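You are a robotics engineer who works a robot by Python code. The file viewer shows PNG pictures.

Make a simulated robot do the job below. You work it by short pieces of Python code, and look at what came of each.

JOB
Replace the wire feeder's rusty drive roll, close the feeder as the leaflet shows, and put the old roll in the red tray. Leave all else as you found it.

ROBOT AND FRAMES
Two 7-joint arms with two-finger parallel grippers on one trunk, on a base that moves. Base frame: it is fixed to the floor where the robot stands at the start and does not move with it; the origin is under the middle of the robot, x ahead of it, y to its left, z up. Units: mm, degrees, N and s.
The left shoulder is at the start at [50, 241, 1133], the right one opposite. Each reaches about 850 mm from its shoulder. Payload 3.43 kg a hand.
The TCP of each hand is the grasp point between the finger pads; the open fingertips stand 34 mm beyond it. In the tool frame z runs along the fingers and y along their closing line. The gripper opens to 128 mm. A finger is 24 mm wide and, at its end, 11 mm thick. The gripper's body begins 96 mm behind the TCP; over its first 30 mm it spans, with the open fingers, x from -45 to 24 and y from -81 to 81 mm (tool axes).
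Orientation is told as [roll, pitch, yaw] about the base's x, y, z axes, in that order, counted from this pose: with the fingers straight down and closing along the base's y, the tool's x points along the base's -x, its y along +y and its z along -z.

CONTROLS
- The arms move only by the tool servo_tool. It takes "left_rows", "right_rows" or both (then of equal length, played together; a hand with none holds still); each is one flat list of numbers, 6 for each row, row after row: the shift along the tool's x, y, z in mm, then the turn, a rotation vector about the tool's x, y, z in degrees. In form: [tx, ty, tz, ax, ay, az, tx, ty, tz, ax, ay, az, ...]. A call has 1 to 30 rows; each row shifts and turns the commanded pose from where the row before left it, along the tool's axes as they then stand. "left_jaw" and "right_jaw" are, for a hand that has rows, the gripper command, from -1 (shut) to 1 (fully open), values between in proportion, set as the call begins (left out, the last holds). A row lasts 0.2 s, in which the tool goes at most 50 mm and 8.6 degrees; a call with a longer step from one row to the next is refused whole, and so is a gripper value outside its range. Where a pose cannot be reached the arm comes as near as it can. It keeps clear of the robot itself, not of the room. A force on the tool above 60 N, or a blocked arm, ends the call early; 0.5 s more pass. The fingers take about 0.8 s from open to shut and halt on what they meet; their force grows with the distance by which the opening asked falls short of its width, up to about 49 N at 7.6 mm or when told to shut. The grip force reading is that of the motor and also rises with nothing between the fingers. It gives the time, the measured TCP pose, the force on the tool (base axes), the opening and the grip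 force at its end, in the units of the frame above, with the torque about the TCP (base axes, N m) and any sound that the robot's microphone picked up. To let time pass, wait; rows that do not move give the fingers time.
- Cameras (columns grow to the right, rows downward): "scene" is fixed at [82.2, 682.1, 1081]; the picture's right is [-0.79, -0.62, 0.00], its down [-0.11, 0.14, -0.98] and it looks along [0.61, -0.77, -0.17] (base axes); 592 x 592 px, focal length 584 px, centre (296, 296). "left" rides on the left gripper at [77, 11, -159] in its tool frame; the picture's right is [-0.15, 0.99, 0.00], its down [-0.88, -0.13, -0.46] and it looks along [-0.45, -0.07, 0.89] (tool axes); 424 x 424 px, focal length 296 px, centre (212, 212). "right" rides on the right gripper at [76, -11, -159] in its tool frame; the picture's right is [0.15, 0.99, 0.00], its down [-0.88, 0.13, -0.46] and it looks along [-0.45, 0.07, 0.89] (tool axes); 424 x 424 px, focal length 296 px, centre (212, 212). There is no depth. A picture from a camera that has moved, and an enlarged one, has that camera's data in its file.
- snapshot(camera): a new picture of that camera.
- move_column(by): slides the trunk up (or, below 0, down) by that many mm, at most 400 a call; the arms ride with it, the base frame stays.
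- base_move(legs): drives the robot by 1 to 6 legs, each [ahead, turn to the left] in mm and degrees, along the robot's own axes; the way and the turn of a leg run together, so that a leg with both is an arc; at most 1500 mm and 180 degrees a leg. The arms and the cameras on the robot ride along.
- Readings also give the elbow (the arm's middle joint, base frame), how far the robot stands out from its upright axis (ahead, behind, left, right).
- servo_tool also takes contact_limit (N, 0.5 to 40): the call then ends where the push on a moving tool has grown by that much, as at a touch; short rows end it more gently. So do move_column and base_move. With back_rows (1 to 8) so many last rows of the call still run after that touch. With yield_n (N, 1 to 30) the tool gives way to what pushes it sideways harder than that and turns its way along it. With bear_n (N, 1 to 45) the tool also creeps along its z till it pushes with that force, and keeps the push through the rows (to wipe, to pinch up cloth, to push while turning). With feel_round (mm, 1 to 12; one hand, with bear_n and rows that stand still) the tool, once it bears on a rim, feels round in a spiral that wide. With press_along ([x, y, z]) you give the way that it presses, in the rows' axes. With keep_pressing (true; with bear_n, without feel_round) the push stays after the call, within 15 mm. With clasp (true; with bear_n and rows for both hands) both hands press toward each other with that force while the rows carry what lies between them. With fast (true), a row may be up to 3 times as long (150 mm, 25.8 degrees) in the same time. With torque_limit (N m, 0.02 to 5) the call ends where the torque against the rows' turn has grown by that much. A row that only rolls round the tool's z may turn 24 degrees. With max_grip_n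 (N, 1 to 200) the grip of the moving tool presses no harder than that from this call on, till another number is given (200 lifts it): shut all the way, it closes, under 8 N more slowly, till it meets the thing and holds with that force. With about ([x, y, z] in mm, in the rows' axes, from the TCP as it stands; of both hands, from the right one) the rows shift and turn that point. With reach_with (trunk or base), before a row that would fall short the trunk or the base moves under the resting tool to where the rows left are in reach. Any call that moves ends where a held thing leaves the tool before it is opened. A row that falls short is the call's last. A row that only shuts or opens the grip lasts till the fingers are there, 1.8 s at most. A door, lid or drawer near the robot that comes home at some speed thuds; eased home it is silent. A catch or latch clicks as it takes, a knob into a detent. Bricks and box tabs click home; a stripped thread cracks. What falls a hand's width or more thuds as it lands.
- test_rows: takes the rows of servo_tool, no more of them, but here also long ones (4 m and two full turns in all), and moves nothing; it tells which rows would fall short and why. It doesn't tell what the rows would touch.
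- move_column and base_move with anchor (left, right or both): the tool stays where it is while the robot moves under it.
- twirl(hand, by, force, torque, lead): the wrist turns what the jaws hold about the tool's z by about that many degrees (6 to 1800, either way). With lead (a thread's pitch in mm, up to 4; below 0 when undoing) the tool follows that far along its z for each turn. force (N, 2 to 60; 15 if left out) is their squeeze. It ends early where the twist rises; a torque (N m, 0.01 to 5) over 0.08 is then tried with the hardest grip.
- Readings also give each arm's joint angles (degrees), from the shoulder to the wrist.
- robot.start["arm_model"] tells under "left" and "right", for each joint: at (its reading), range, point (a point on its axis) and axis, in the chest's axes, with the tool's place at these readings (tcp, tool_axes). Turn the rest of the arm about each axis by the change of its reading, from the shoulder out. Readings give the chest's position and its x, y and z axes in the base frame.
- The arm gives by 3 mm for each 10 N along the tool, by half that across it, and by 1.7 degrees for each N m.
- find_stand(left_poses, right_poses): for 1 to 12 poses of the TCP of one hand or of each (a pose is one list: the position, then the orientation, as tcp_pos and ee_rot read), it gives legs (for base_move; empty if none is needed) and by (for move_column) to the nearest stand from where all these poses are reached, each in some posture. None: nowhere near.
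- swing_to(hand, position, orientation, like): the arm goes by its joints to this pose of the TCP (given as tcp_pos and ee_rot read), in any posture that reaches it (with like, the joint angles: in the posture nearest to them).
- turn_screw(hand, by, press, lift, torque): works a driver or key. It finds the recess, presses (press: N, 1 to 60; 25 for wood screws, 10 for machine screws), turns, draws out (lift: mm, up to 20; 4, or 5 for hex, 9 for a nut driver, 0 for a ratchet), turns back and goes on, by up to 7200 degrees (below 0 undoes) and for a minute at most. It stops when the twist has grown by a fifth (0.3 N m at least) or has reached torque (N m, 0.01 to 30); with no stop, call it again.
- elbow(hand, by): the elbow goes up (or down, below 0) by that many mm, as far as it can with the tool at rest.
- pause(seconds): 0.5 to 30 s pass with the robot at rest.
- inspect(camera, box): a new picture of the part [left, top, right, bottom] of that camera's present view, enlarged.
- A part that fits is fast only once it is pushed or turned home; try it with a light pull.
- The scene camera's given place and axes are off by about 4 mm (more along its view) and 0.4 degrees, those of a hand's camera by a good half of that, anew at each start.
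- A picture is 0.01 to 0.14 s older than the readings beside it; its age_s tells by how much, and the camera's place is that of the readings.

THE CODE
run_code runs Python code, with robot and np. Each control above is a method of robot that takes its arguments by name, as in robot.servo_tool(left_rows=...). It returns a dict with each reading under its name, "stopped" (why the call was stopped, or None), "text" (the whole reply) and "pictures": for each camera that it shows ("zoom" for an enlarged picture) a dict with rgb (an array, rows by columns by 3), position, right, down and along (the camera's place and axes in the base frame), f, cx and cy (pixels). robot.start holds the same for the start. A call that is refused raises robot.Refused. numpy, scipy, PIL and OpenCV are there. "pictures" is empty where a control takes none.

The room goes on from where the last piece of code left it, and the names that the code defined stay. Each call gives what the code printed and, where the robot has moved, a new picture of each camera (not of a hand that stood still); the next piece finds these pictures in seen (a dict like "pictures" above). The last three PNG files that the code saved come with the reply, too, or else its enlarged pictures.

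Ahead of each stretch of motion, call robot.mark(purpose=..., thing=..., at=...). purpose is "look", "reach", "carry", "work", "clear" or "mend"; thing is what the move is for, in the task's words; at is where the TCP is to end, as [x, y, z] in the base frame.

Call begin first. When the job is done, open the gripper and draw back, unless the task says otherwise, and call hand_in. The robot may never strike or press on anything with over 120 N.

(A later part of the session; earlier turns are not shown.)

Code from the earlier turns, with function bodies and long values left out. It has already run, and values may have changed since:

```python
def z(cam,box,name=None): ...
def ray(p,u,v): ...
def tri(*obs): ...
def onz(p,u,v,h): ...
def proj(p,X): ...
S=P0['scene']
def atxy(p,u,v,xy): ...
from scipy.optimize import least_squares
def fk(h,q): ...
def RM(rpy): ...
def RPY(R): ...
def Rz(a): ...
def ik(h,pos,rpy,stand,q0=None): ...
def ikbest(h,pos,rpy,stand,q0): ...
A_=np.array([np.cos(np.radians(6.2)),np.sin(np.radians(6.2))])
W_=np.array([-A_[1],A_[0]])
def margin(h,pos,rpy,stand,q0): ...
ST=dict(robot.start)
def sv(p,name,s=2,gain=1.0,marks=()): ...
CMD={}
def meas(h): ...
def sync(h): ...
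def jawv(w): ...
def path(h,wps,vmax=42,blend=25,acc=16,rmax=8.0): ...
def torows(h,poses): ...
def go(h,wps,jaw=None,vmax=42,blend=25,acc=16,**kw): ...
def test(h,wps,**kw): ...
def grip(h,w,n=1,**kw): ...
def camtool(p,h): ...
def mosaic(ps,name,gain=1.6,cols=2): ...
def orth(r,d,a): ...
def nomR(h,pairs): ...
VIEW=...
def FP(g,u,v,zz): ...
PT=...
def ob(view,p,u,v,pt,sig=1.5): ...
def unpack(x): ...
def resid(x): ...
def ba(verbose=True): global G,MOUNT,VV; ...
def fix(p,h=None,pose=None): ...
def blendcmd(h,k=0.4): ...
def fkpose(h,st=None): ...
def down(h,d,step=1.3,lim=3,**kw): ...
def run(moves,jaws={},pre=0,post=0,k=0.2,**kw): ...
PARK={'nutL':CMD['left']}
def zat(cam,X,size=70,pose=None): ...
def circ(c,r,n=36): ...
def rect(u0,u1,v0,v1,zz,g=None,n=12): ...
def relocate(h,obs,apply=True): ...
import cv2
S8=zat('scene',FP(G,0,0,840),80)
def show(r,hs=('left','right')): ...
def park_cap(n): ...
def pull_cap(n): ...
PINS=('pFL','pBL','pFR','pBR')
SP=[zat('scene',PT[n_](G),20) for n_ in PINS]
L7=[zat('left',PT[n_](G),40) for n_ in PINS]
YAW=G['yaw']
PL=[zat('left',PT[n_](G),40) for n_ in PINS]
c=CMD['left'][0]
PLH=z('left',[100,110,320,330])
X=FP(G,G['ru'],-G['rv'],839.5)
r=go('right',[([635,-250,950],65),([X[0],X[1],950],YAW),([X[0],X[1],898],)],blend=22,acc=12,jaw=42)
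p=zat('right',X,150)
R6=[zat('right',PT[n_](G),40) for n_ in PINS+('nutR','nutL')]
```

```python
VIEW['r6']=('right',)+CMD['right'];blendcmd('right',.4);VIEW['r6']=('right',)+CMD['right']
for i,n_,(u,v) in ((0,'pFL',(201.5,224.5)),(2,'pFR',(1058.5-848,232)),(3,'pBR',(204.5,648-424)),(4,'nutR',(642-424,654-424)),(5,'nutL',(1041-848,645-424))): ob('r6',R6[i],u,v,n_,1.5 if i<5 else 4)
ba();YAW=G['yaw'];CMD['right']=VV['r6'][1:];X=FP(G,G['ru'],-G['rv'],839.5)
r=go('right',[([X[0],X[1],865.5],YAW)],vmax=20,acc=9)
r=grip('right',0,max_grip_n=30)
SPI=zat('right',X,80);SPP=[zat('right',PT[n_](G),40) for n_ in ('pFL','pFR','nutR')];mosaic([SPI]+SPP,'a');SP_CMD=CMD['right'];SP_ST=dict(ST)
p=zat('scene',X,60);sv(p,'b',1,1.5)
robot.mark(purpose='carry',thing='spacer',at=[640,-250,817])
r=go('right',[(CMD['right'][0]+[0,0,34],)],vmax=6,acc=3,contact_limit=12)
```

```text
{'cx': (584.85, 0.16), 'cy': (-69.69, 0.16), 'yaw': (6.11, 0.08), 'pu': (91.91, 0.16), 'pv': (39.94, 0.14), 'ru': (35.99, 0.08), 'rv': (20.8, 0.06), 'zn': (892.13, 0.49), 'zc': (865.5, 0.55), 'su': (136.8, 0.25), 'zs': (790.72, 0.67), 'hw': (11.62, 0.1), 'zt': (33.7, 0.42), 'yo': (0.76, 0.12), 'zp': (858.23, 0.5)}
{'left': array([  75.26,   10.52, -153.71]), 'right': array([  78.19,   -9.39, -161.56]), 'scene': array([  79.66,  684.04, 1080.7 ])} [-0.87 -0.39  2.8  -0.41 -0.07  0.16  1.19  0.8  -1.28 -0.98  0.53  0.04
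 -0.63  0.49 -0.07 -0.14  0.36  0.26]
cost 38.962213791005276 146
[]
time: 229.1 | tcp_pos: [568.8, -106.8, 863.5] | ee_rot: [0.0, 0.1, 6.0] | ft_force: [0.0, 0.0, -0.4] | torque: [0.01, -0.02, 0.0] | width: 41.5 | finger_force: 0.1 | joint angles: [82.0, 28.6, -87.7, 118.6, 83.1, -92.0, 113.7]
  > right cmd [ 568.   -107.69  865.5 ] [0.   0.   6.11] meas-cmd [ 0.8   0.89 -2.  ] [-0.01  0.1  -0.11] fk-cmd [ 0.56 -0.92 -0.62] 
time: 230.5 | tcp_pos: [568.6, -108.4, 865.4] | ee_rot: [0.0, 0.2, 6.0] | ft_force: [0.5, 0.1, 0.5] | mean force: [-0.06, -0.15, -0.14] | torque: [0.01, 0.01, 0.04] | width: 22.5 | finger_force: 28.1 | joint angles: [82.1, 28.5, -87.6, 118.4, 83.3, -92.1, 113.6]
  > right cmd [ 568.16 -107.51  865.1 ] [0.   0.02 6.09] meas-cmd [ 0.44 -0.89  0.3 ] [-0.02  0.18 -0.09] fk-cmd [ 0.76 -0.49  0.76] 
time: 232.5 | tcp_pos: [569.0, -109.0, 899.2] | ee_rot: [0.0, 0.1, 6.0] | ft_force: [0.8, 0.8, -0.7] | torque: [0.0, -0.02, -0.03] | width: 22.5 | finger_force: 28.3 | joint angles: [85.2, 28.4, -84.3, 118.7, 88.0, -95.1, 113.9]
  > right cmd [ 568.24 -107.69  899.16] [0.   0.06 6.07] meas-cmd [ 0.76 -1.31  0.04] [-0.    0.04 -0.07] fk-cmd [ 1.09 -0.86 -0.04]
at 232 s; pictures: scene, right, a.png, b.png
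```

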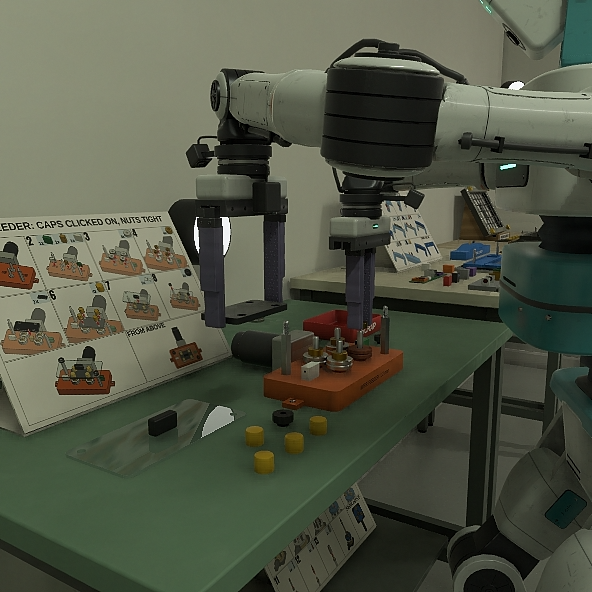

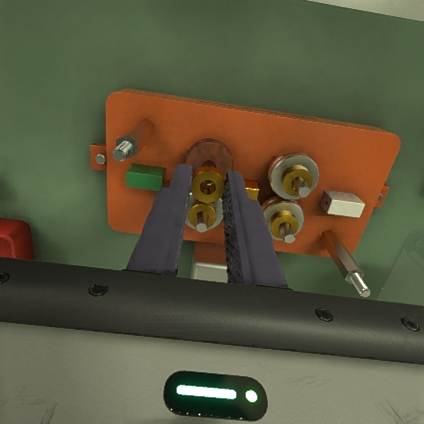

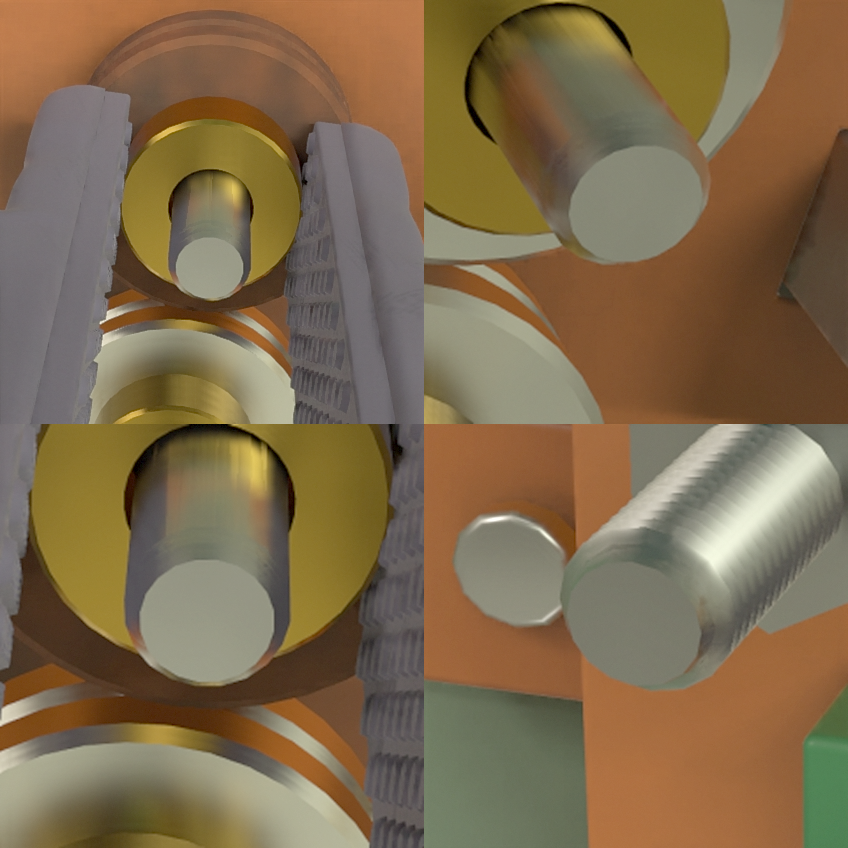

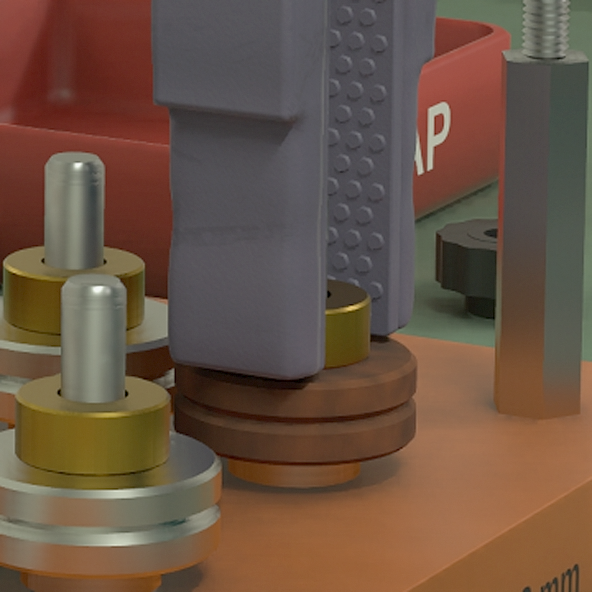

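```python
p=zat('right',FP(G,36,-5,829),150);sv(p,'a',2,1.5,[rect(-10,10,-5,5,829),rect(71,101,-7,7,829),rect(36-27-11,36-27,-35,-11,829),rect(36+27,36+38,-35,-11,829)])
SP_HELD=z('right',[168,147,248,227])
c=CMD['right'][0]
r=go('right',[(c+[0,0,46],),([640,-255,942],YAW),([640,-255,822],)],blend=22,acc=13)
assert not r['stopped']
r=down('right',11)
PARK['spacer']=CMD['right']
```

```text
time: 235.0 | tcp_pos: [639.0, -255.0, 822.1] | ee_rot: [-0.1, -0.3, 6.1] | ft_force: [-0.5, 0.0, -0.5] | torque: [-0.01, -0.03, 0.0] | width: 22.5 | finger_force: 28.4 | joint angles: [74.2, 61.7, -87.8, 129.4, 76.5, -85.8, 92.0]
  > right cmd [ 640. -255.  822.] [0.   0.   6.11] meas-cmd [-1.   0.   0.1] [-0.07 -0.31 -0.01] fk-cmd [-0.23 -0.35  0.92] 
time: 237.1 | tcp_pos: [640.5, -254.6, 815.6] | ee_rot: [-0.1, -0.3, 6.1] | ft_force: [-0.6, -0.4, 0.4] | torque: [-0.01, 0.04, 0.0] | width: 22.5 | finger_force: 28.0 | joint angles: [73.1, 61.5, -88.2, 128.9, 75.3, -85.1, 91.8] | stopped in row 8 (right hand): the force on the tool changed by as much as was asked; the commanded pose now lies on the row's line, as far along as the tool got
  > right cmd [ 639.8 -255.   815.6] [-0.02 -0.06  6.11] meas-cmd [ 0.7  0.4 -0. ] [-0.05 -0.25 -0.01] fk-cmd [ 0.03 -0.7  -0.45] STOP
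at 237 s; pictures: scene, right, a.png
```

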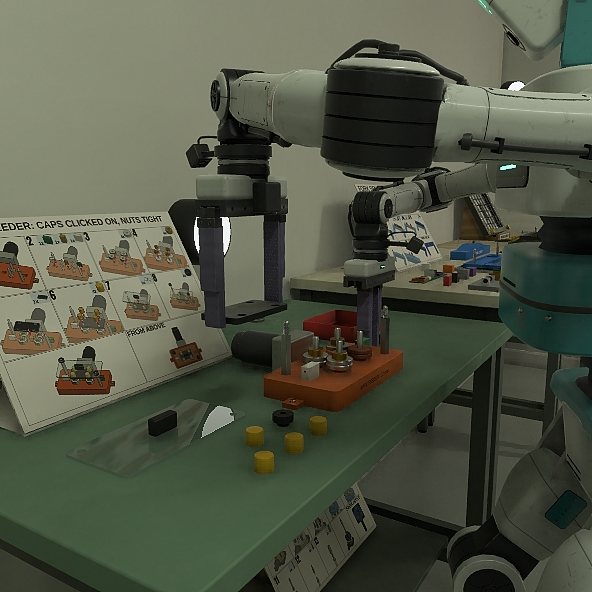

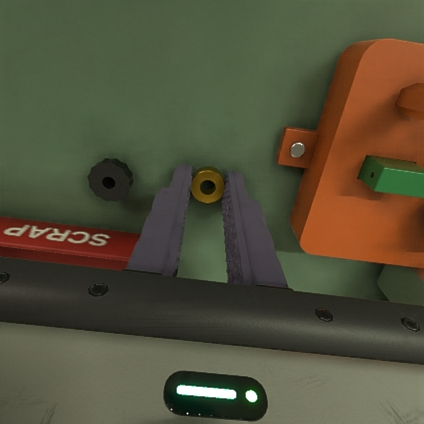

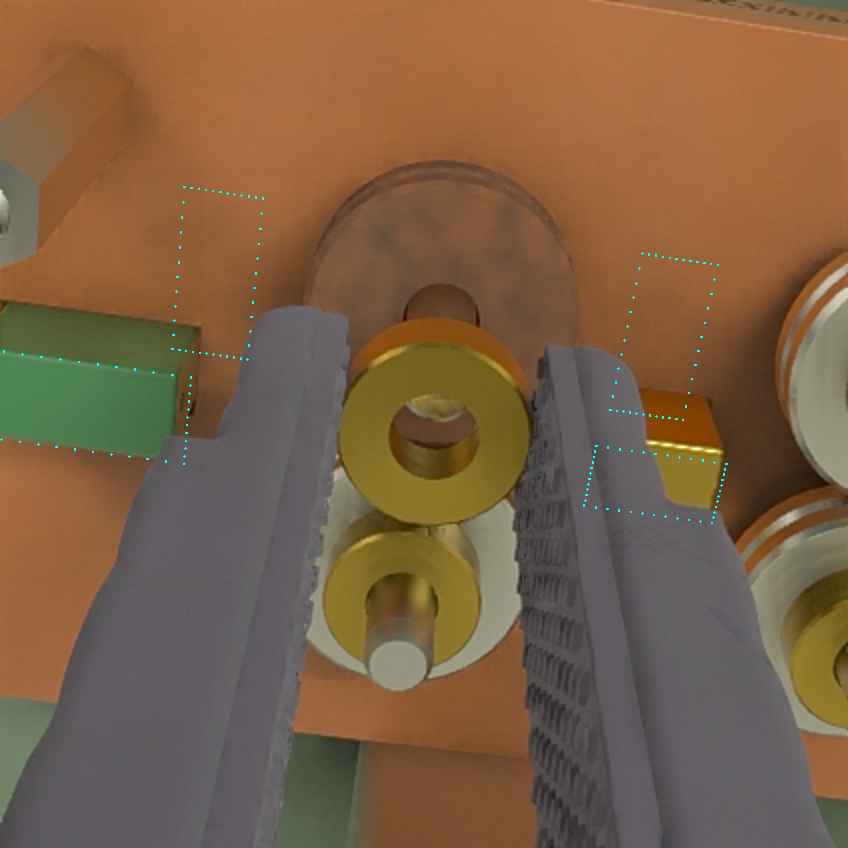

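```python
c=CMD['right'][0]
robot.mark(purpose='clear',thing='spacer',at=[c[0],c[1],930])
r=grip('right',50)
X=FP(G,G['ru'],-G['rv']-1.5,829)
robot.mark(purpose='reach',thing='rusty drive roll',at=[X[0],X[1],851])
r=go('right',[([c[0],c[1],940],),([X[0],X[1],945],YAW),([X[0],X[1],872],)],blend=20,acc=13)
p=zat('right',X,150);sv(p,'a',2,1.5,[circ(PT[n_](G),3.7,12) for n_ in PINS]+[circ(FP(G,G['ru'],-G['rv'],829),19),rect(-10,10,-6,6,829),rect(73,101,-7,7,829)])
p=zat('scene',X+[0,0,25],70);sv(p,'b',1,1.5)
```

```text
time: 237.9 | tcp_pos: [640.6, -254.6, 815.5] | ee_rot: [-0.1, -0.3, 6.1] | ft_force: [-0.7, 0.1, 0.7] | mean force: [-0.01, -0.19, 0.19] | torque: [-0.02, -0.02, 0.0] | width: 49.9 | finger_force: 0.1 | joint angles: [73.1, 61.5, -88.2, 128.9, 75.3, -85.1, 91.8]
  > right cmd [ 639.94 -254.92  815.6 ] [-0.04 -0.11  6.11] meas-cmd [ 0.66  0.32 -0.1 ] [-0.04 -0.2  -0.01] fk-cmd [-0.04 -0.78 -0.5 ] 
time: 240.8 | tcp_pos: [568.2, -109.1, 870.3] | ee_rot: [-0.1, -0.3, 6.1] | ft_force: [0.4, 0.0, 0.7] | torque: [0.01, -0.04, -0.01] | width: 49.9 | finger_force: 0.1 | joint angles: [82.4, 28.3, -86.6, 118.9, 84.0, -93.3, 114.1]
  > right cmd [ 566.5  -107.84  872.  ] [0.   0.   6.11] meas-cmd [ 1.7  -1.26 -1.7 ] [-0.07 -0.31 -0.01] fk-cmd [ 1.02 -0.59 -2.51]
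at 241 s; pictures: scene, right, a.png, b.png
```

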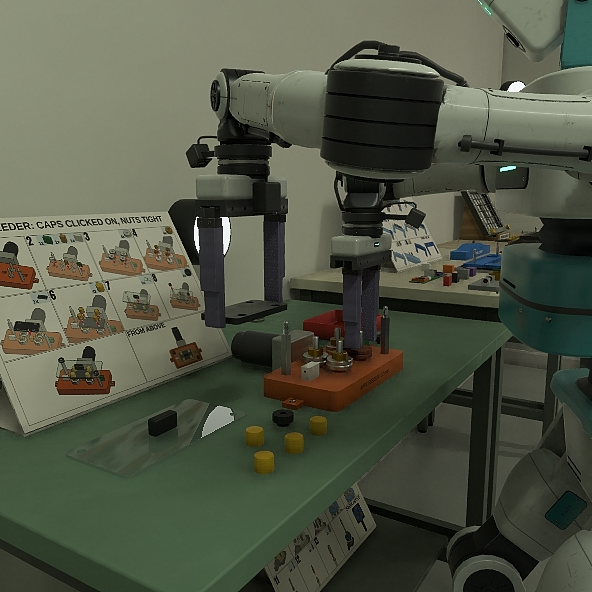

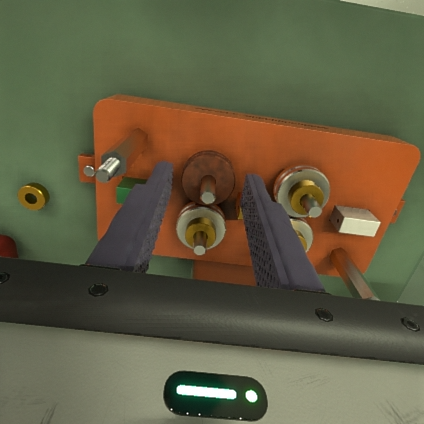

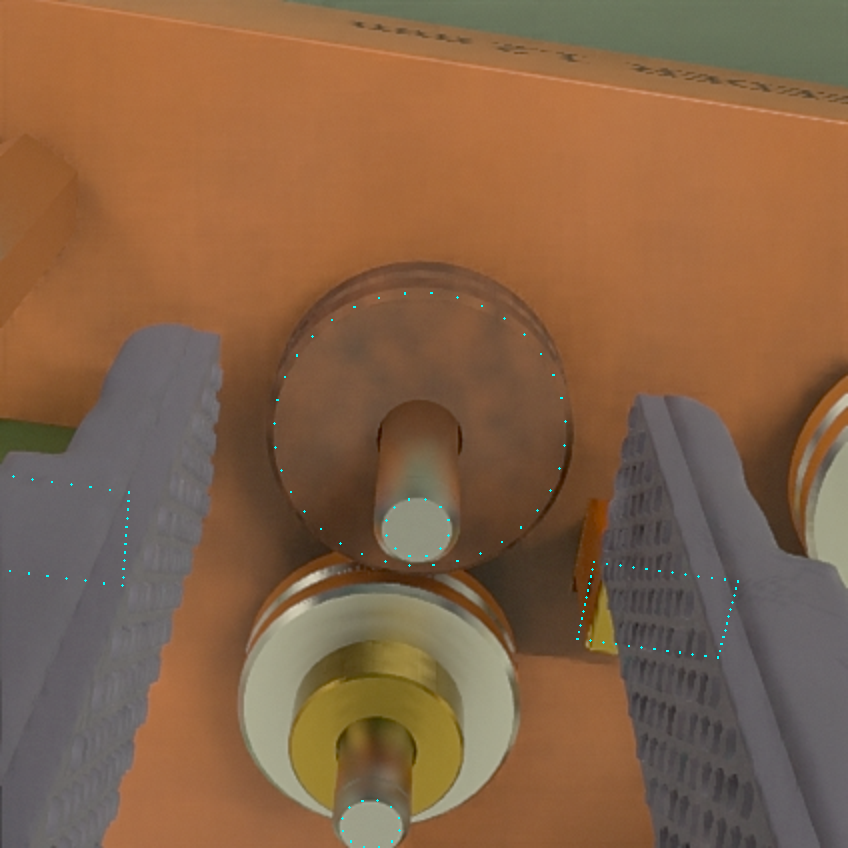

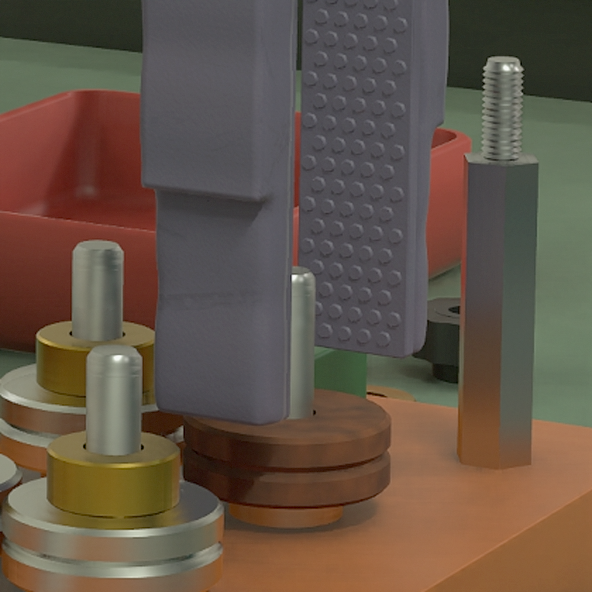

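```python
r=go('right',[([X[0],X[1],851.5],YAW)],vmax=14,acc=7)
r=grip('right',0,max_grip_n=40)
ROLL_OLD=z('right',[158,135,258,235]);sv(ROLL_OLD,'a',1.5,1.5)
robot.mark(purpose='carry',thing='rusty drive roll',at=[755,-344,819])
r=go('right',[(CMD['right'][0]+[0,0,47],)],vmax=6,acc=3,contact_limit=15)
assert not r['stopped']
c=CMD['right'][0]
r=go('right',[(c+[0,0,46],),([640,-200,945],),([755,-344,900],YAW),([755,-344,826],)],blend=22,acc=13)
assert not r['stopped']
r=down('right',12)
```

```text
time: 241.7 | tcp_pos: [566.1, -108.0, 850.8] | ee_rot: [-0.2, -0.3, 6.1] | ft_force: [-0.4, -0.3, 0.3] | torque: [0.01, -0.01, -0.02] | width: 49.9 | finger_force: 0.1 | joint angles: [81.1, 28.1, -89.1, 118.4, 81.4, -91.0, 114.1]
  > right cmd [ 566.5  -107.84  851.5 ] [0.   0.   6.11] meas-cmd [-0.4  -0.16 -0.7 ] [-0.17 -0.32 -0.01] fk-cmd [-0.69  0.79  1.17] 
time: 242.8 | tcp_pos: [566.5, -108.2, 850.9] | ee_rot: [0.3, 0.1, 6.0] | ft_force: [-0.7, 0.9, 0.8] | mean force: [-0.14, 0.06, 0.09] | torque: [0.02, -0.02, -0.02] | width: 39.0 | finger_force: 38.2 | joint angles: [80.9, 28.6, -88.9, 118.6, 81.4, -90.7, 113.8]
  > right cmd [ 566.42 -107.88  851.36] [-0.04 -0.06  6.11] meas-cmd [ 0.08 -0.32 -0.46] [ 0.32  0.19 -0.11] fk-cmd [-0.18 -0.06  1.26] 
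time: 245.4 | tcp_pos: [567.3, -107.2, 899.0] | ee_rot: [0.1, 0.0, 6.0] | ft_force: [0.3, 0.1, -1.2] | torque: [0.03, 0.01, -0.04] | width: 39.0 | finger_force: 37.7 | joint angles: [85.3, 28.3, -84.2, 119.1, 88.1, -95.1, 114.3]
  > right cmd [ 566.44 -107.94  898.27] [ 0.03 -0.03  6.09] meas-cmd [0.86 0.74 0.73] [ 0.07  0.04 -0.09] fk-cmd [ 0.1  -0.31  1.46] 
time: 248.4 | tcp_pos: [753.3, -344.0, 827.5] | ee_rot: [0.1, -0.1, 6.0] | ft_force: [1.0, 0.3, -1.6] | torque: [0.01, -0.02, 0.01] | width: 39.0 | finger_force: 38.3 | joint angles: [74.2, 75.1, -84.6, 112.5, 82.4, -82.3, 61.7]
  > right cmd [ 755. -344.  826.] [0.   0.   6.11] meas-cmd [-1.7  0.   1.5] [ 0.11 -0.09 -0.11] fk-cmd [-1.87 -0.86  1.15] 
time: 250.7 | tcp_pos: [754.8, -343.7, 819.0] | ee_rot: [0.0, -0.1, 6.0] | ft_force: [-0.9, -0.8, -0.1] | torque: [-0.05, -0.04, 0.04] | width: 39.0 | finger_force: 38.5 | joint angles: [73.3, 74.8, -84.9, 112.0, 81.7, -81.3, 61.5] | stopped in row 9 (right hand): the force on the tool changed by as much as was asked; the commanded pose now lies on the row's line, as far along as the tool got
  > right cmd [ 754.66 -344.    819.  ] [ 0.02 -0.02  6.09] meas-cmd [ 0.14  0.3  -0.  ] [-0.01 -0.08 -0.09] fk-cmd [-0.79 -0.89  0.61] STOP
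at 251 s; pictures: scene, right, a.png
```

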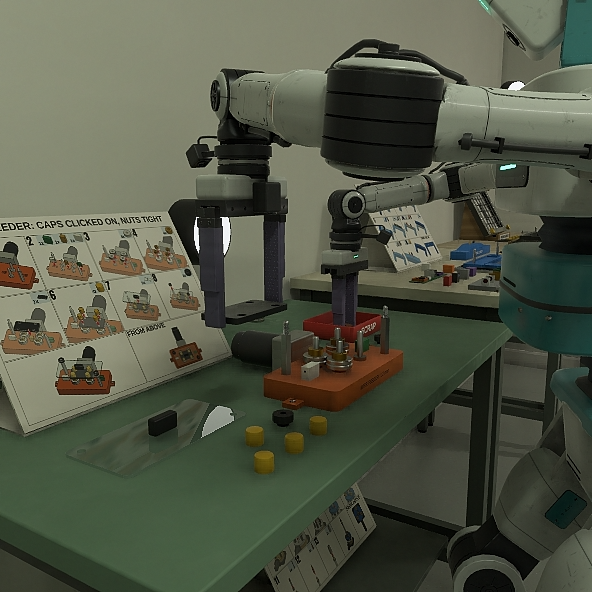

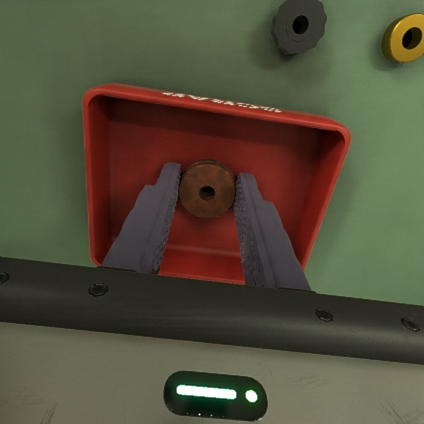

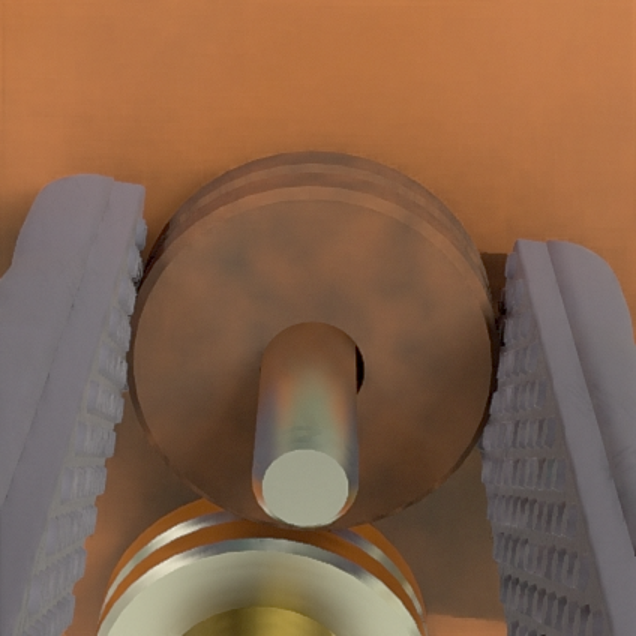

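```python
a=fix(z('scene',[150,180,250,280]));b=fix(z('scene',[170,370,270,470]));mosaic([a,b],'a');LA,LB=a,b
def tilted(t,yaw=None): return Rz(YAW if yaw is None else yaw)@RM([0,-t,0])
NR=np.array([989,-322.6,794.])
for t in (0,6,10,14):
    R=tilted(t);P=np.array([NR[0],NR[1],785])-R[:,2]*34
    print(t,P);test('right',[([755,-344,880],),(P+[-20,0,60],R),(P,R)])
```

```text
0 [ 989.  -322.6  819. ]
every row is in reach
6 [ 985.47 -322.98  818.81]
every row is in reach
10 [ 983.13 -323.23  818.48]
every row is in reach
14 [ 980.82 -323.48  817.99]
every row is in reach
at 251 s; pictures: scene, a.png
```

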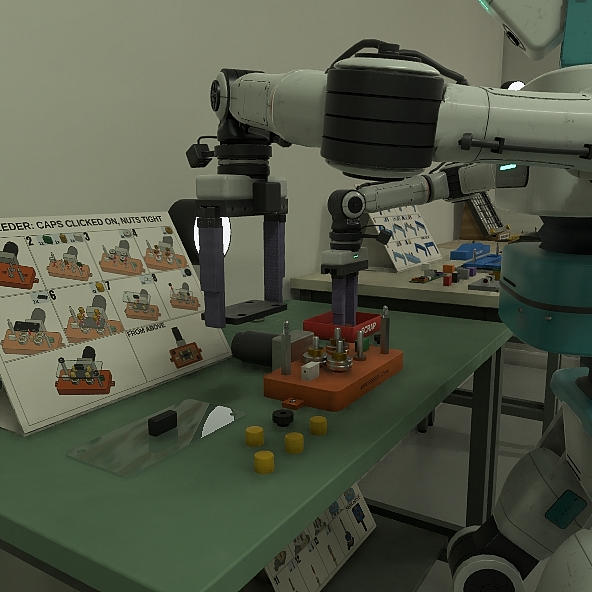

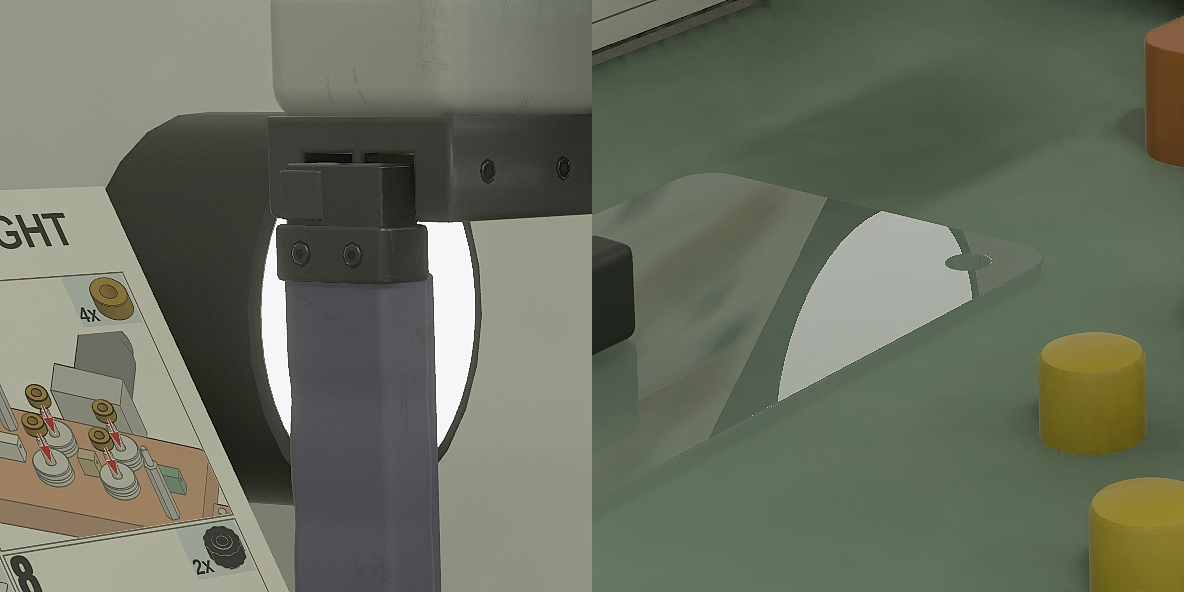

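```python
m=dict(LB);F=np.array([1,1,-1.])
m.update(position=LB['position']*F+[0,0,2*785],right=LB['right']*F,down=LB['down']*F,along=LB['along']*F)
for v in (360,380,400):
    Lp,e=tri((LA,369,312),(m,283,v));print(Lp,e,'a,w',Lp[:2]@A_,Lp[:2]@W_,'radius',33/583.9*((Lp-LA['position'])@LA['along']))
print('roll a,w',NR[:2]@A_,NR[:2]@W_)
stand=[229.3,-220.3,29.85,1132]
for t in (0,6,8,10):
    R=tilted(t);P=np.array([NR[0],NR[1],785])-R[:,2]*34
    print(t,ik('right',P,RPY(R),stand,ST['right_joint angles']))
```

```text
[ 951.9  -152.09  999.19] [0.26, 0.26] a,w 929.9044659116506 -254.0005299358698 radius 67.36545712745296
[ 940.66 -141.19 1000.25] [0.16, 0.16] a,w 919.9136098432085 -241.95161663182589 radius 66.4920548364989
[ 929.69 -130.54 1001.28] [0.07, 0.07] a,w 910.1578727255039 -230.18625776901578 radius 65.63920741750465
roll a,w 948.374711217857 -427.52446377072556
0 (array([ 80.69,  32.29, -82.62,  21.43,  84.91, -83.56,  12.66]), np.float64(0.026881247162391635))
6 (array([ 78.98,  43.69, -83.49,  44.9 ,  82.62, -78.14,  25.18]), np.float64(0.0075314449718866675))
8 (array([ 78.56,  46.1 , -83.74,  49.9 ,  81.46, -76.29,  28.05]), np.float64(0.006149714876032171))
10 (array([ 78.15,  48.24, -84.  ,  54.35,  80.14, -74.45,  30.72]), np.float64(0.005153926145898039))
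at 251 s; pictures: none, as the robot has not moved
```

```python
c=CMD['right'][0]
robot.mark(purpose='clear',thing='rusty drive roll',at=[c[0],c[1],880])
r=grip('right',58)
T=np.r_[NR[:2]-1.5*A_,817]
robot.mark(purpose='reach',thing='new drive roll',at=list(T))
r=go('right',[([c[0],c[1],885],),([T[0]-25,T[1]-4,875],YAW),([T[0],T[1],842],)],blend=22,acc=13)
p=zat('right',NR,110);sv(p,'a',2,1.3,[circ(NR,19),circ(NR,5.5,12)]);NRI=p
p=zat('scene',NR+[0,0,15],60);sv(p,'b',1,1.5)
```

```text
time: 251.4 | tcp_pos: [754.8, -343.7, 818.9] | ee_rot: [0.0, -0.1, 6.0] | ft_force: [-0.1, -0.1, 0.0] | mean force: [0.06, 0.25, 0.38] | torque: [0.0, 0.0, 0.01] | width: 58.3 | finger_force: 0.0 | joint angles: [73.3, 74.8, -84.9, 112.0, 81.7, -81.3, 61.6]
  > right cmd [ 754.69 -343.94  819.  ] [ 0.02 -0.04  6.07] meas-cmd [ 0.11  0.24 -0.1 ] [-0.01 -0.07 -0.07] fk-cmd [-0.75 -0.95  0.57] 
time: 254.0 | tcp_pos: [988.0, -323.1, 841.1] | ee_rot: [0.1, 0.1, 6.0] | ft_force: [-0.5, -0.3, -0.3] | torque: [0.0, -0.02, -0.01] | width: 58.3 | finger_force: 0.1 | joint angles: [82.1, 34.9, -80.1, 26.5, 82.5, -86.7, 15.1]
  > right cmd [ 987.51 -322.76  842.  ] [0.   0.   6.11] meas-cmd [ 0.49 -0.34 -0.9 ] [ 0.09  0.11 -0.11] fk-cmd [-1.64 -0.44 -1.32]
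at 254 s; pictures: scene, right, a.png, b.png
```

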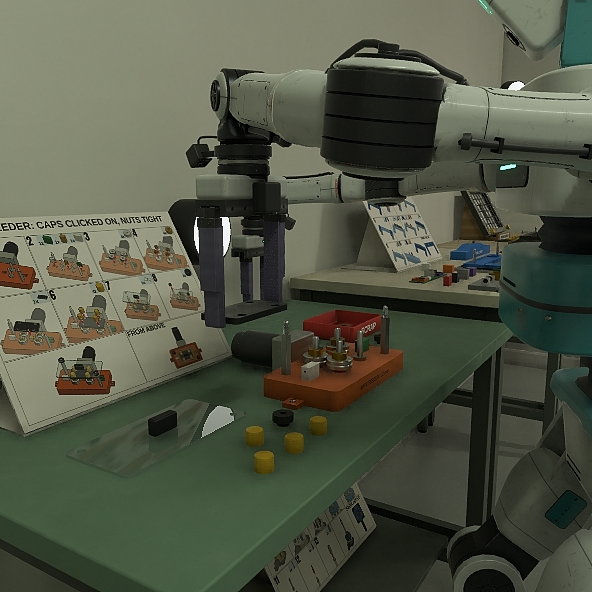

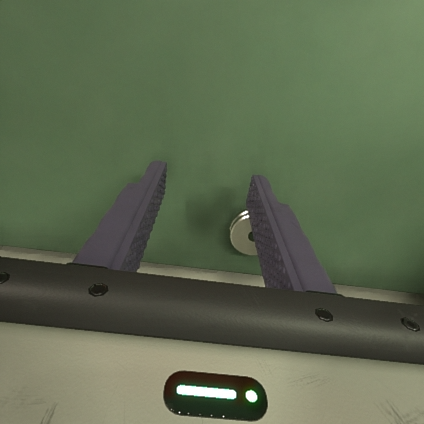

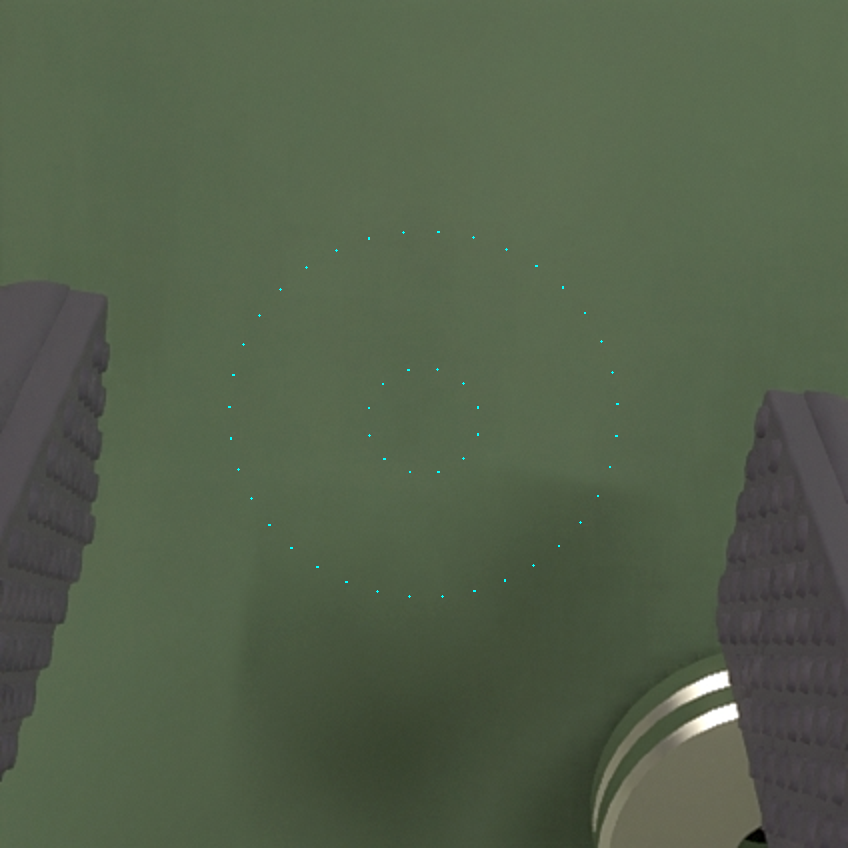

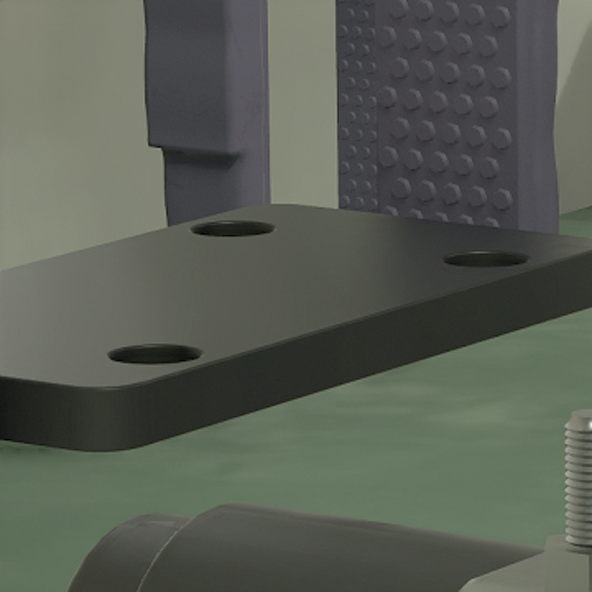

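```python
print(r['text'])
q=fix(robot.snapshot(camera='right')['pictures']['right'],'right',CMD['right']);sv(q,'a',2,1.5,[circ(NR,19)])
p=fix(z('right',[210,190,300,280]),'right',CMD['right']);sv(p,'b',2,1.5);NRI=p
print(onz(q,253,236,794))
s_=fix(z('scene',[190,230,310,350]));sv(s_,'c',1.5,1.5,[circ(NR,19),circ(onz(q,253,236,794),19)])
```

```text
time: 254.0
left_tcp_pos: [580.1, 149.9, 955.7]
left_ee_rot: [0.2, 0.0, -174.0]
left_ft_force: [0.1, -0.2, -0.7]
left_torque: [-0.02, 0.01, 0.01]
left_width: 111.3
left_finger_force: 36.3
left_joint angles: [90.4, 32.2, -79.4, 91.9, -89.2, 100.8, 35.9]
left_elbow: [313.5, 278.4, 1134.0]
right_tcp_pos: [988.0, -323.1, 841.1]
right_ee_rot: [0.1, 0.1, 6.0]
right_ft_force: [-0.5, -0.3, -0.3]
right_torque: [0.0, -0.02, -0.01]
right_width: 58.3
right_finger_force: 0.1
right_joint angles: [82.1, 34.9, -80.1, 26.5, 82.5, -86.7, 15.1]
right_elbow: [699.1, -410.8, 1096.0]
right joints allow a turn about the tool's z of: [150.0, -180.0]
trunk travel left (down, up): [-301.0, 100.0]
robot x, y, heading: [227.0, -221.2, 30.1]
stands out: [655.0, 280.0, 456.0, 536.0]
chest position: [228.0, -220.3, 1130.3]
chest axes: [[0.8672, 0.498, -0.0002], [-0.498, 0.8672, -0.0001], [0.0001, 0.0001, 1.0]]
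[1028.83 -273.75  794.  ]
at 254 s; pictures: a.png, b.png, c.png
```

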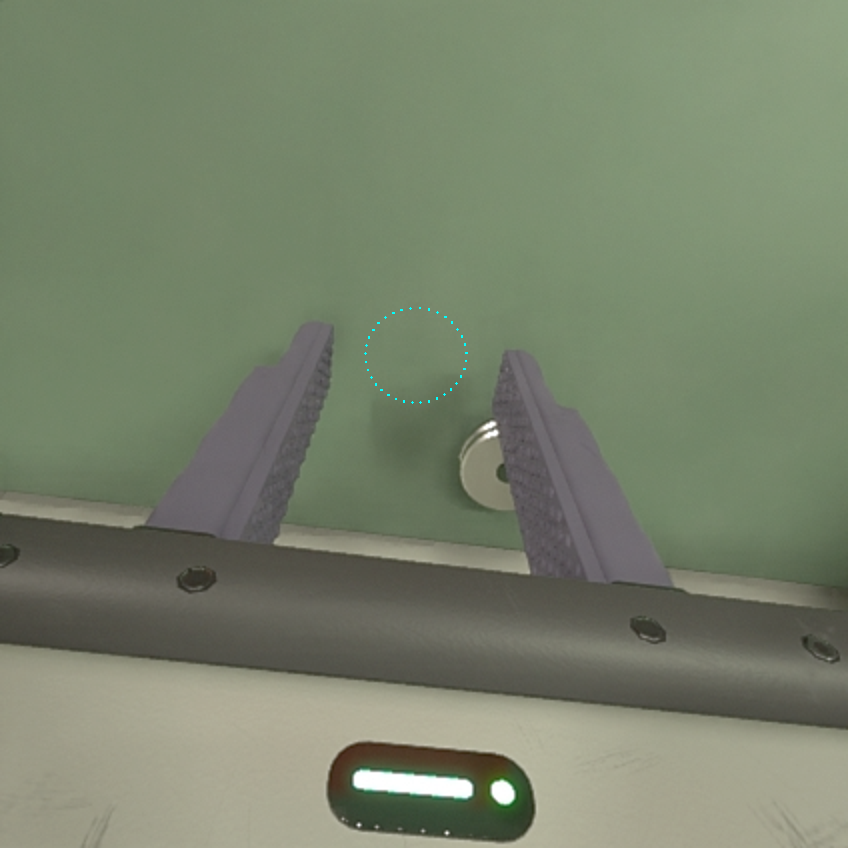

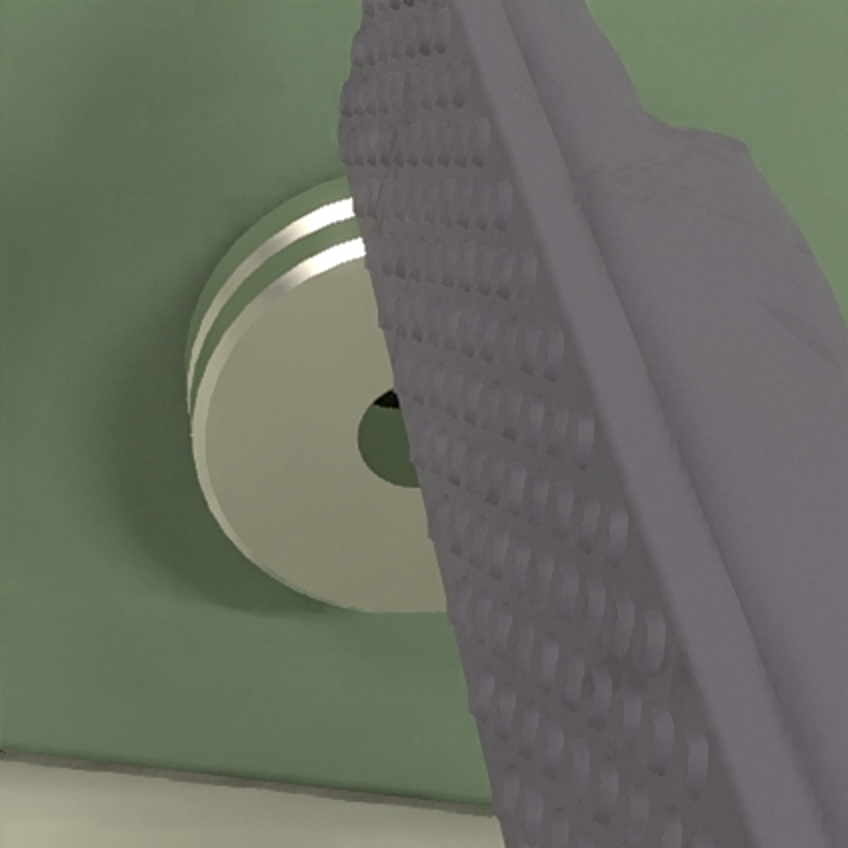

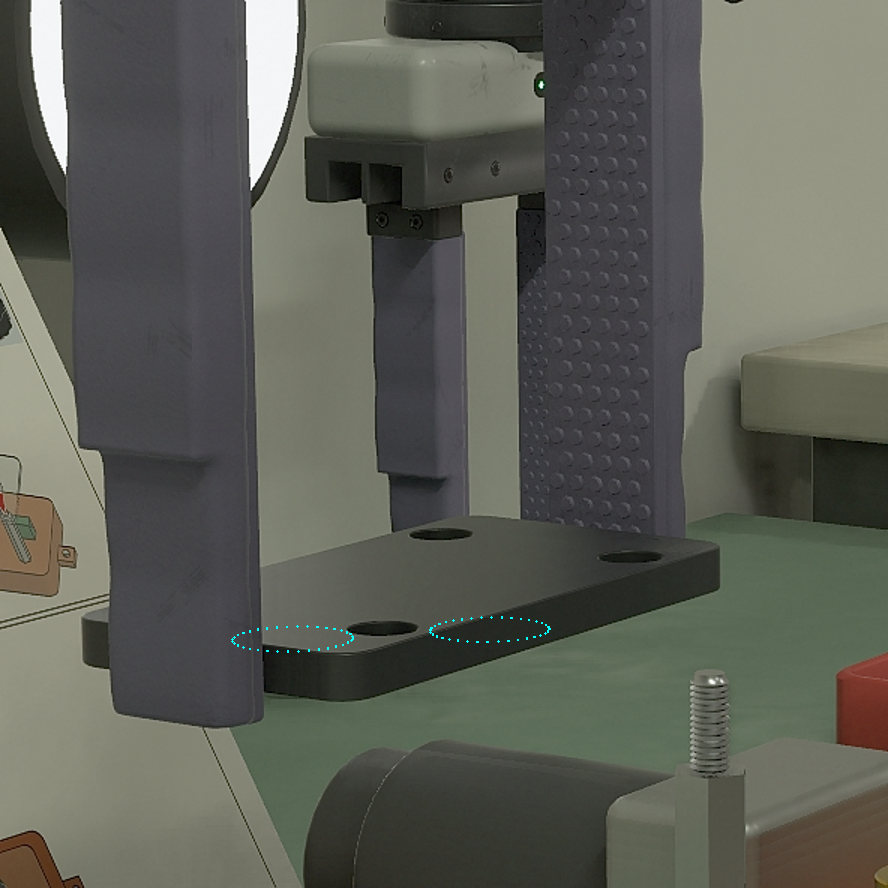

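```python
NR=onz(NRI,417/2,436/2,794);print(NR,NR[:2]@A_,NR[:2]@W_,'back edge a',onz(NRI,0,752/2,780)[:2]@A_,onz(NRI,490/2,803/2,780)[:2]@A_)
sv(NRI,'a',1.5,1.5,[circ(NR,19),circ(NR,5.5,12),circ(NR-[0,0,13],20)])
def edge(p,box):
    g=p['rgb'].min(2)>170;m_=np.zeros_like(g);m_[box[1]:box[3],box[0]:box[2]]=1
    cs,_=cv2.findContours((g&m_).astype(np.uint8),cv2.RETR_EXTERNAL,cv2.CHAIN_APPROX_NONE)
    return max(cs,key=len)[:,0,:]+0.5
Sf=fix(S);e1=edge(Sf,(185,195,240,272));e2=edge(LB,(150,190,400,420))
e2=e2[(e2[:,1]>232)&(e2[:,1]<400-(e2[:,0]-187)*100/193-6)&~((e2[:,0]>345)&(abs(e2[:,1]-262)<14))]
def lres(x):
    n=np.array([np.cos(x[4])*np.cos(x[5]),np.sin(x[4])*np.cos(x[5]),np.sin(x[5])]);out=[]
    for p_,e_,off in ((Sf,e1,1.0),(m,e2[::2],0.2)):
        for u,v in e_:
            o,d=ray(p_,u,v);X_=o+d*((x[:3]-o)@n)/(d@n);out.append(np.linalg.norm(X_-x[:3])+off-x[3])
    return out
sl_=least_squares(lres,[940,-141,1000,62,0.1,0]);LAMP=sl_.x;print(LAMP[:4],np.degrees(LAMP[4:]),np.std(sl_.fun),LAMP[:2]@A_,LAMP[:2]@W_)
nL=np.array([np.cos(LAMP[4])*np.cos(LAMP[5]),np.sin(LAMP[4])*np.cos(LAMP[5]),np.sin(LAMP[5])])
def boxpts(x0,x1,y0,y1,z0,z1): return np.array(np.meshgrid(np.linspace(x0,x1,5),np.linspace(y0,y1,7),np.linspace(z0,z1,5))).reshape(3,-1).T
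HAND=np.vstack([boxpts(-45,30,-81,81,-165,-96)]+[circ([0,0,zz],62) for zz in np.linspace(-290,-165,6)]+[boxpts(55,105,-35,15,-195,-145)])
def lampd(P):
    d=P-LAMP[:3];ax=d@nL;rad=np.linalg.norm(d-np.outer(ax,nL),axis=1)
    return np.hypot(np.maximum(rad-LAMP[3]-6,0),np.maximum(-ax,0)).min()
stand=[228,-220.3,29.85,1130.3]
for yw in (6,20,35,50):
    for t in (14,18,22,26):
        R=tilted(t,yw);P=np.array([NR[0],NR[1],786])-R[:,2]*34
        q_,e=ik('right',P,RPY(R),stand,ST['right_joint angles'])
        print(yw,t,'elbow',round(q_[3]),'err',round(e,1),'lamp',round(lampd(HAND@R.T+P)),round(lampd(HAND@R.T+P+[0,0,20])))
```

```text
[1028.83 -272.64  794.  ] 993.3694775217391 -382.1571382969254 back edge a 1044.362003061395 1043.615991619402
[  79.67  684.04 1080.7     1.  ] [12.59 -0.08] 1.5537867152527238e-06 153.07574712587336 671.4354825984152
6 14 elbow 37 err 0.0 lamp 1050 1048
6 18 elbow 47 err 0.0 lamp 1049 1047
6 22 elbow 56 err 0.0 lamp 1048 1046
6 26 elbow 62 err 0.0 lamp 1048 1046
20 14 elbow 36 err 0.0 lamp 1058 1056
20 18 elbow 47 err 0.0 lamp 1059 1058
20 22 elbow 55 err 0.0 lamp 1061 1060
20 26 elbow 62 err 0.0 lamp 1063 1062
35 14 elbow 32 err 0.0 lamp 1064 1062
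35 18 elbow 43 err 0.0 lamp 1069 1066
35 22 elbow 51 err 0.0 lamp 1073 1070
35 26 elbow 58 err 0.0 lamp 1076 1074
50 14 elbow 22 err 0.0 lamp 1073 1070
50 18 elbow 35 err 0.0 lamp 1079 1076
50 22 elbow 43 err 0.0 lamp 1085 1082
50 26 elbow 49 err 0.0 lamp 1091 1088
at 254 s; pictures: a.png
```

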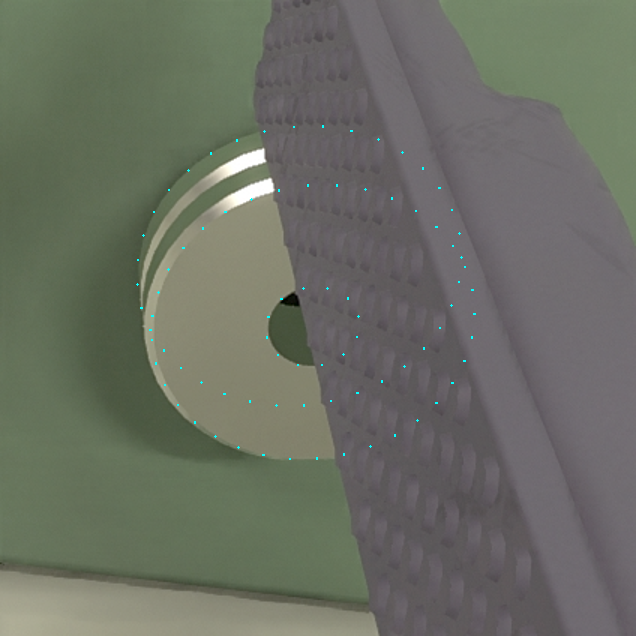

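```python
print(LB['rgb'][300,280],LB['rgb'][300,180],len(e2))
def edge(p,box,th):
    g=p['rgb'].min(2)>th;m_=np.zeros_like(g);m_[box[1]:box[3],box[0]:box[2]]=1
    cs,_=cv2.findContours((g&m_).astype(np.uint8),cv2.RETR_EXTERNAL,cv2.CHAIN_APPROX_NONE)
    return max(cs,key=len)[:,0,:]+0.5
e2=edge(LB,(150,190,400,420),120)
e2=e2[(e2[:,1]>232)&(e2[:,1]<400-(e2[:,0]-187)*100/193-6)&~((e2[:,0]>345)&(abs(e2[:,1]-262)<14))];print(len(e1),len(e2))
sl_=least_squares(lambda x:np.array(lres(x))*62/x[3],[940,-141,1000,62,0.1,0],x_scale=[10,10,10,1,.05,.05]);LAMP=sl_.x;print(LAMP[:4],np.degrees(LAMP[4:]),np.std(sl_.fun),LAMP[:2]@A_,LAMP[:2]@W_)
nL=np.array([np.cos(LAMP[4])*np.cos(LAMP[5]),np.sin(LAMP[4])*np.cos(LAMP[5]),np.sin(LAMP[5])])
print('now',lampd(HAND@CMD['right'][1].T+CMD['right'][0]))
for yw in (6,20,35,50):
    for t in (14,18,22,26):
        R=tilted(t,yw);P=np.array([NR[0],NR[1],786])-R[:,2]*34
        print(yw,t,'lamp',round(lampd(HAND@R.T+P)),round(lampd(HAND@R.T+P+[0,0,20])))
```

```text
[133 138 127] [67 74 58] 0
141 196
[ 940.23 -142.33 1000.08   62.5 ] [11.15 -0.27] 0.6836054710311903 919.3617079879265 -243.0451166600822
now 36.36315890056307
6 14 lamp 0 0
6 18 lamp 0 0
6 22 lamp 0 0
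6 26 lamp 0 0
20 14 lamp 0 0
20 18 lamp 0 0
20 22 lamp 3 1
20 26 lamp 5 3
35 14 lamp 5 3
35 18 lamp 11 8
35 22 lamp 17 14
35 26 lamp 25 19
50 14 lamp 17 14
50 18 lamp 26 22
50 22 lamp 35 29
50 26 lamp 45 38
at 254 s; pictures: none, as the robot has not moved
```

```python
w_=fix(z('scene',[340,380,480,520]));sv(w_,'a',1,1.5,[np.array([np.r_[A_*a_+W_*w,0] for w in np.linspace(-2500,-800,60)]) for a_ in (1044,1100)])
TL=20
R=tilted(TL,42);P=np.array([NR[0],NR[1],786.8])-R[:,2]*34
ps=path('right',[(P+[-22,-28,34],tilted(13,32)),(P+[0,0,24],R)],blend=20,acc=12)
for a,B in ps:
    H=HAND@B.T+a;print(a,round(lampd(H)),round((H[:,:2]@A_).max()))
Xp=FP(G,G['ru'],-G['rv'],821.5);R2_=tilted(TL,YAW+6);P2_=Xp-R2_[:,2]*34
test('right',[(P+[-22,-28,34],tilted(13,32)),(P+[0,0,24],R),(P,R),(P+[-30,-20,60],R),([700,-200,950],R2_),(P2_+[0,0,95],R2_),(P2_,R2_)],vmax=49,acc=40)
print(ik('right',P2_,RPY(R2_),stand,[81,28,-89,118,81,-91,114]),P2_+R2_@[80,-10,-170])
```

```text
[ 988.12 -322.13  842.35] 36 1008
[ 989.38 -320.42  843.65] 36 1005
[ 991.37 -317.71  845.7 ] 32 1001
[ 993.96 -314.18  848.34] 28 1007
[ 997.08 -310.03  850.04] 26 1012
[1003.11 -302.19  850.  ] 23 1020
[1012.19 -290.6   846.39] 19 1030
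[1018.01 -283.2   843.74] 17 1037
[1020.19 -280.42  842.75] 16 1039
every row is in reach
(array([ 83.65,  20.66, -96.79, 129.64,  63.68, -98.99, 126.53]), np.float64(0.001042506382228012)) [ 428.37 -147.88  985.84]
at 254 s; pictures: scene, a.png
```

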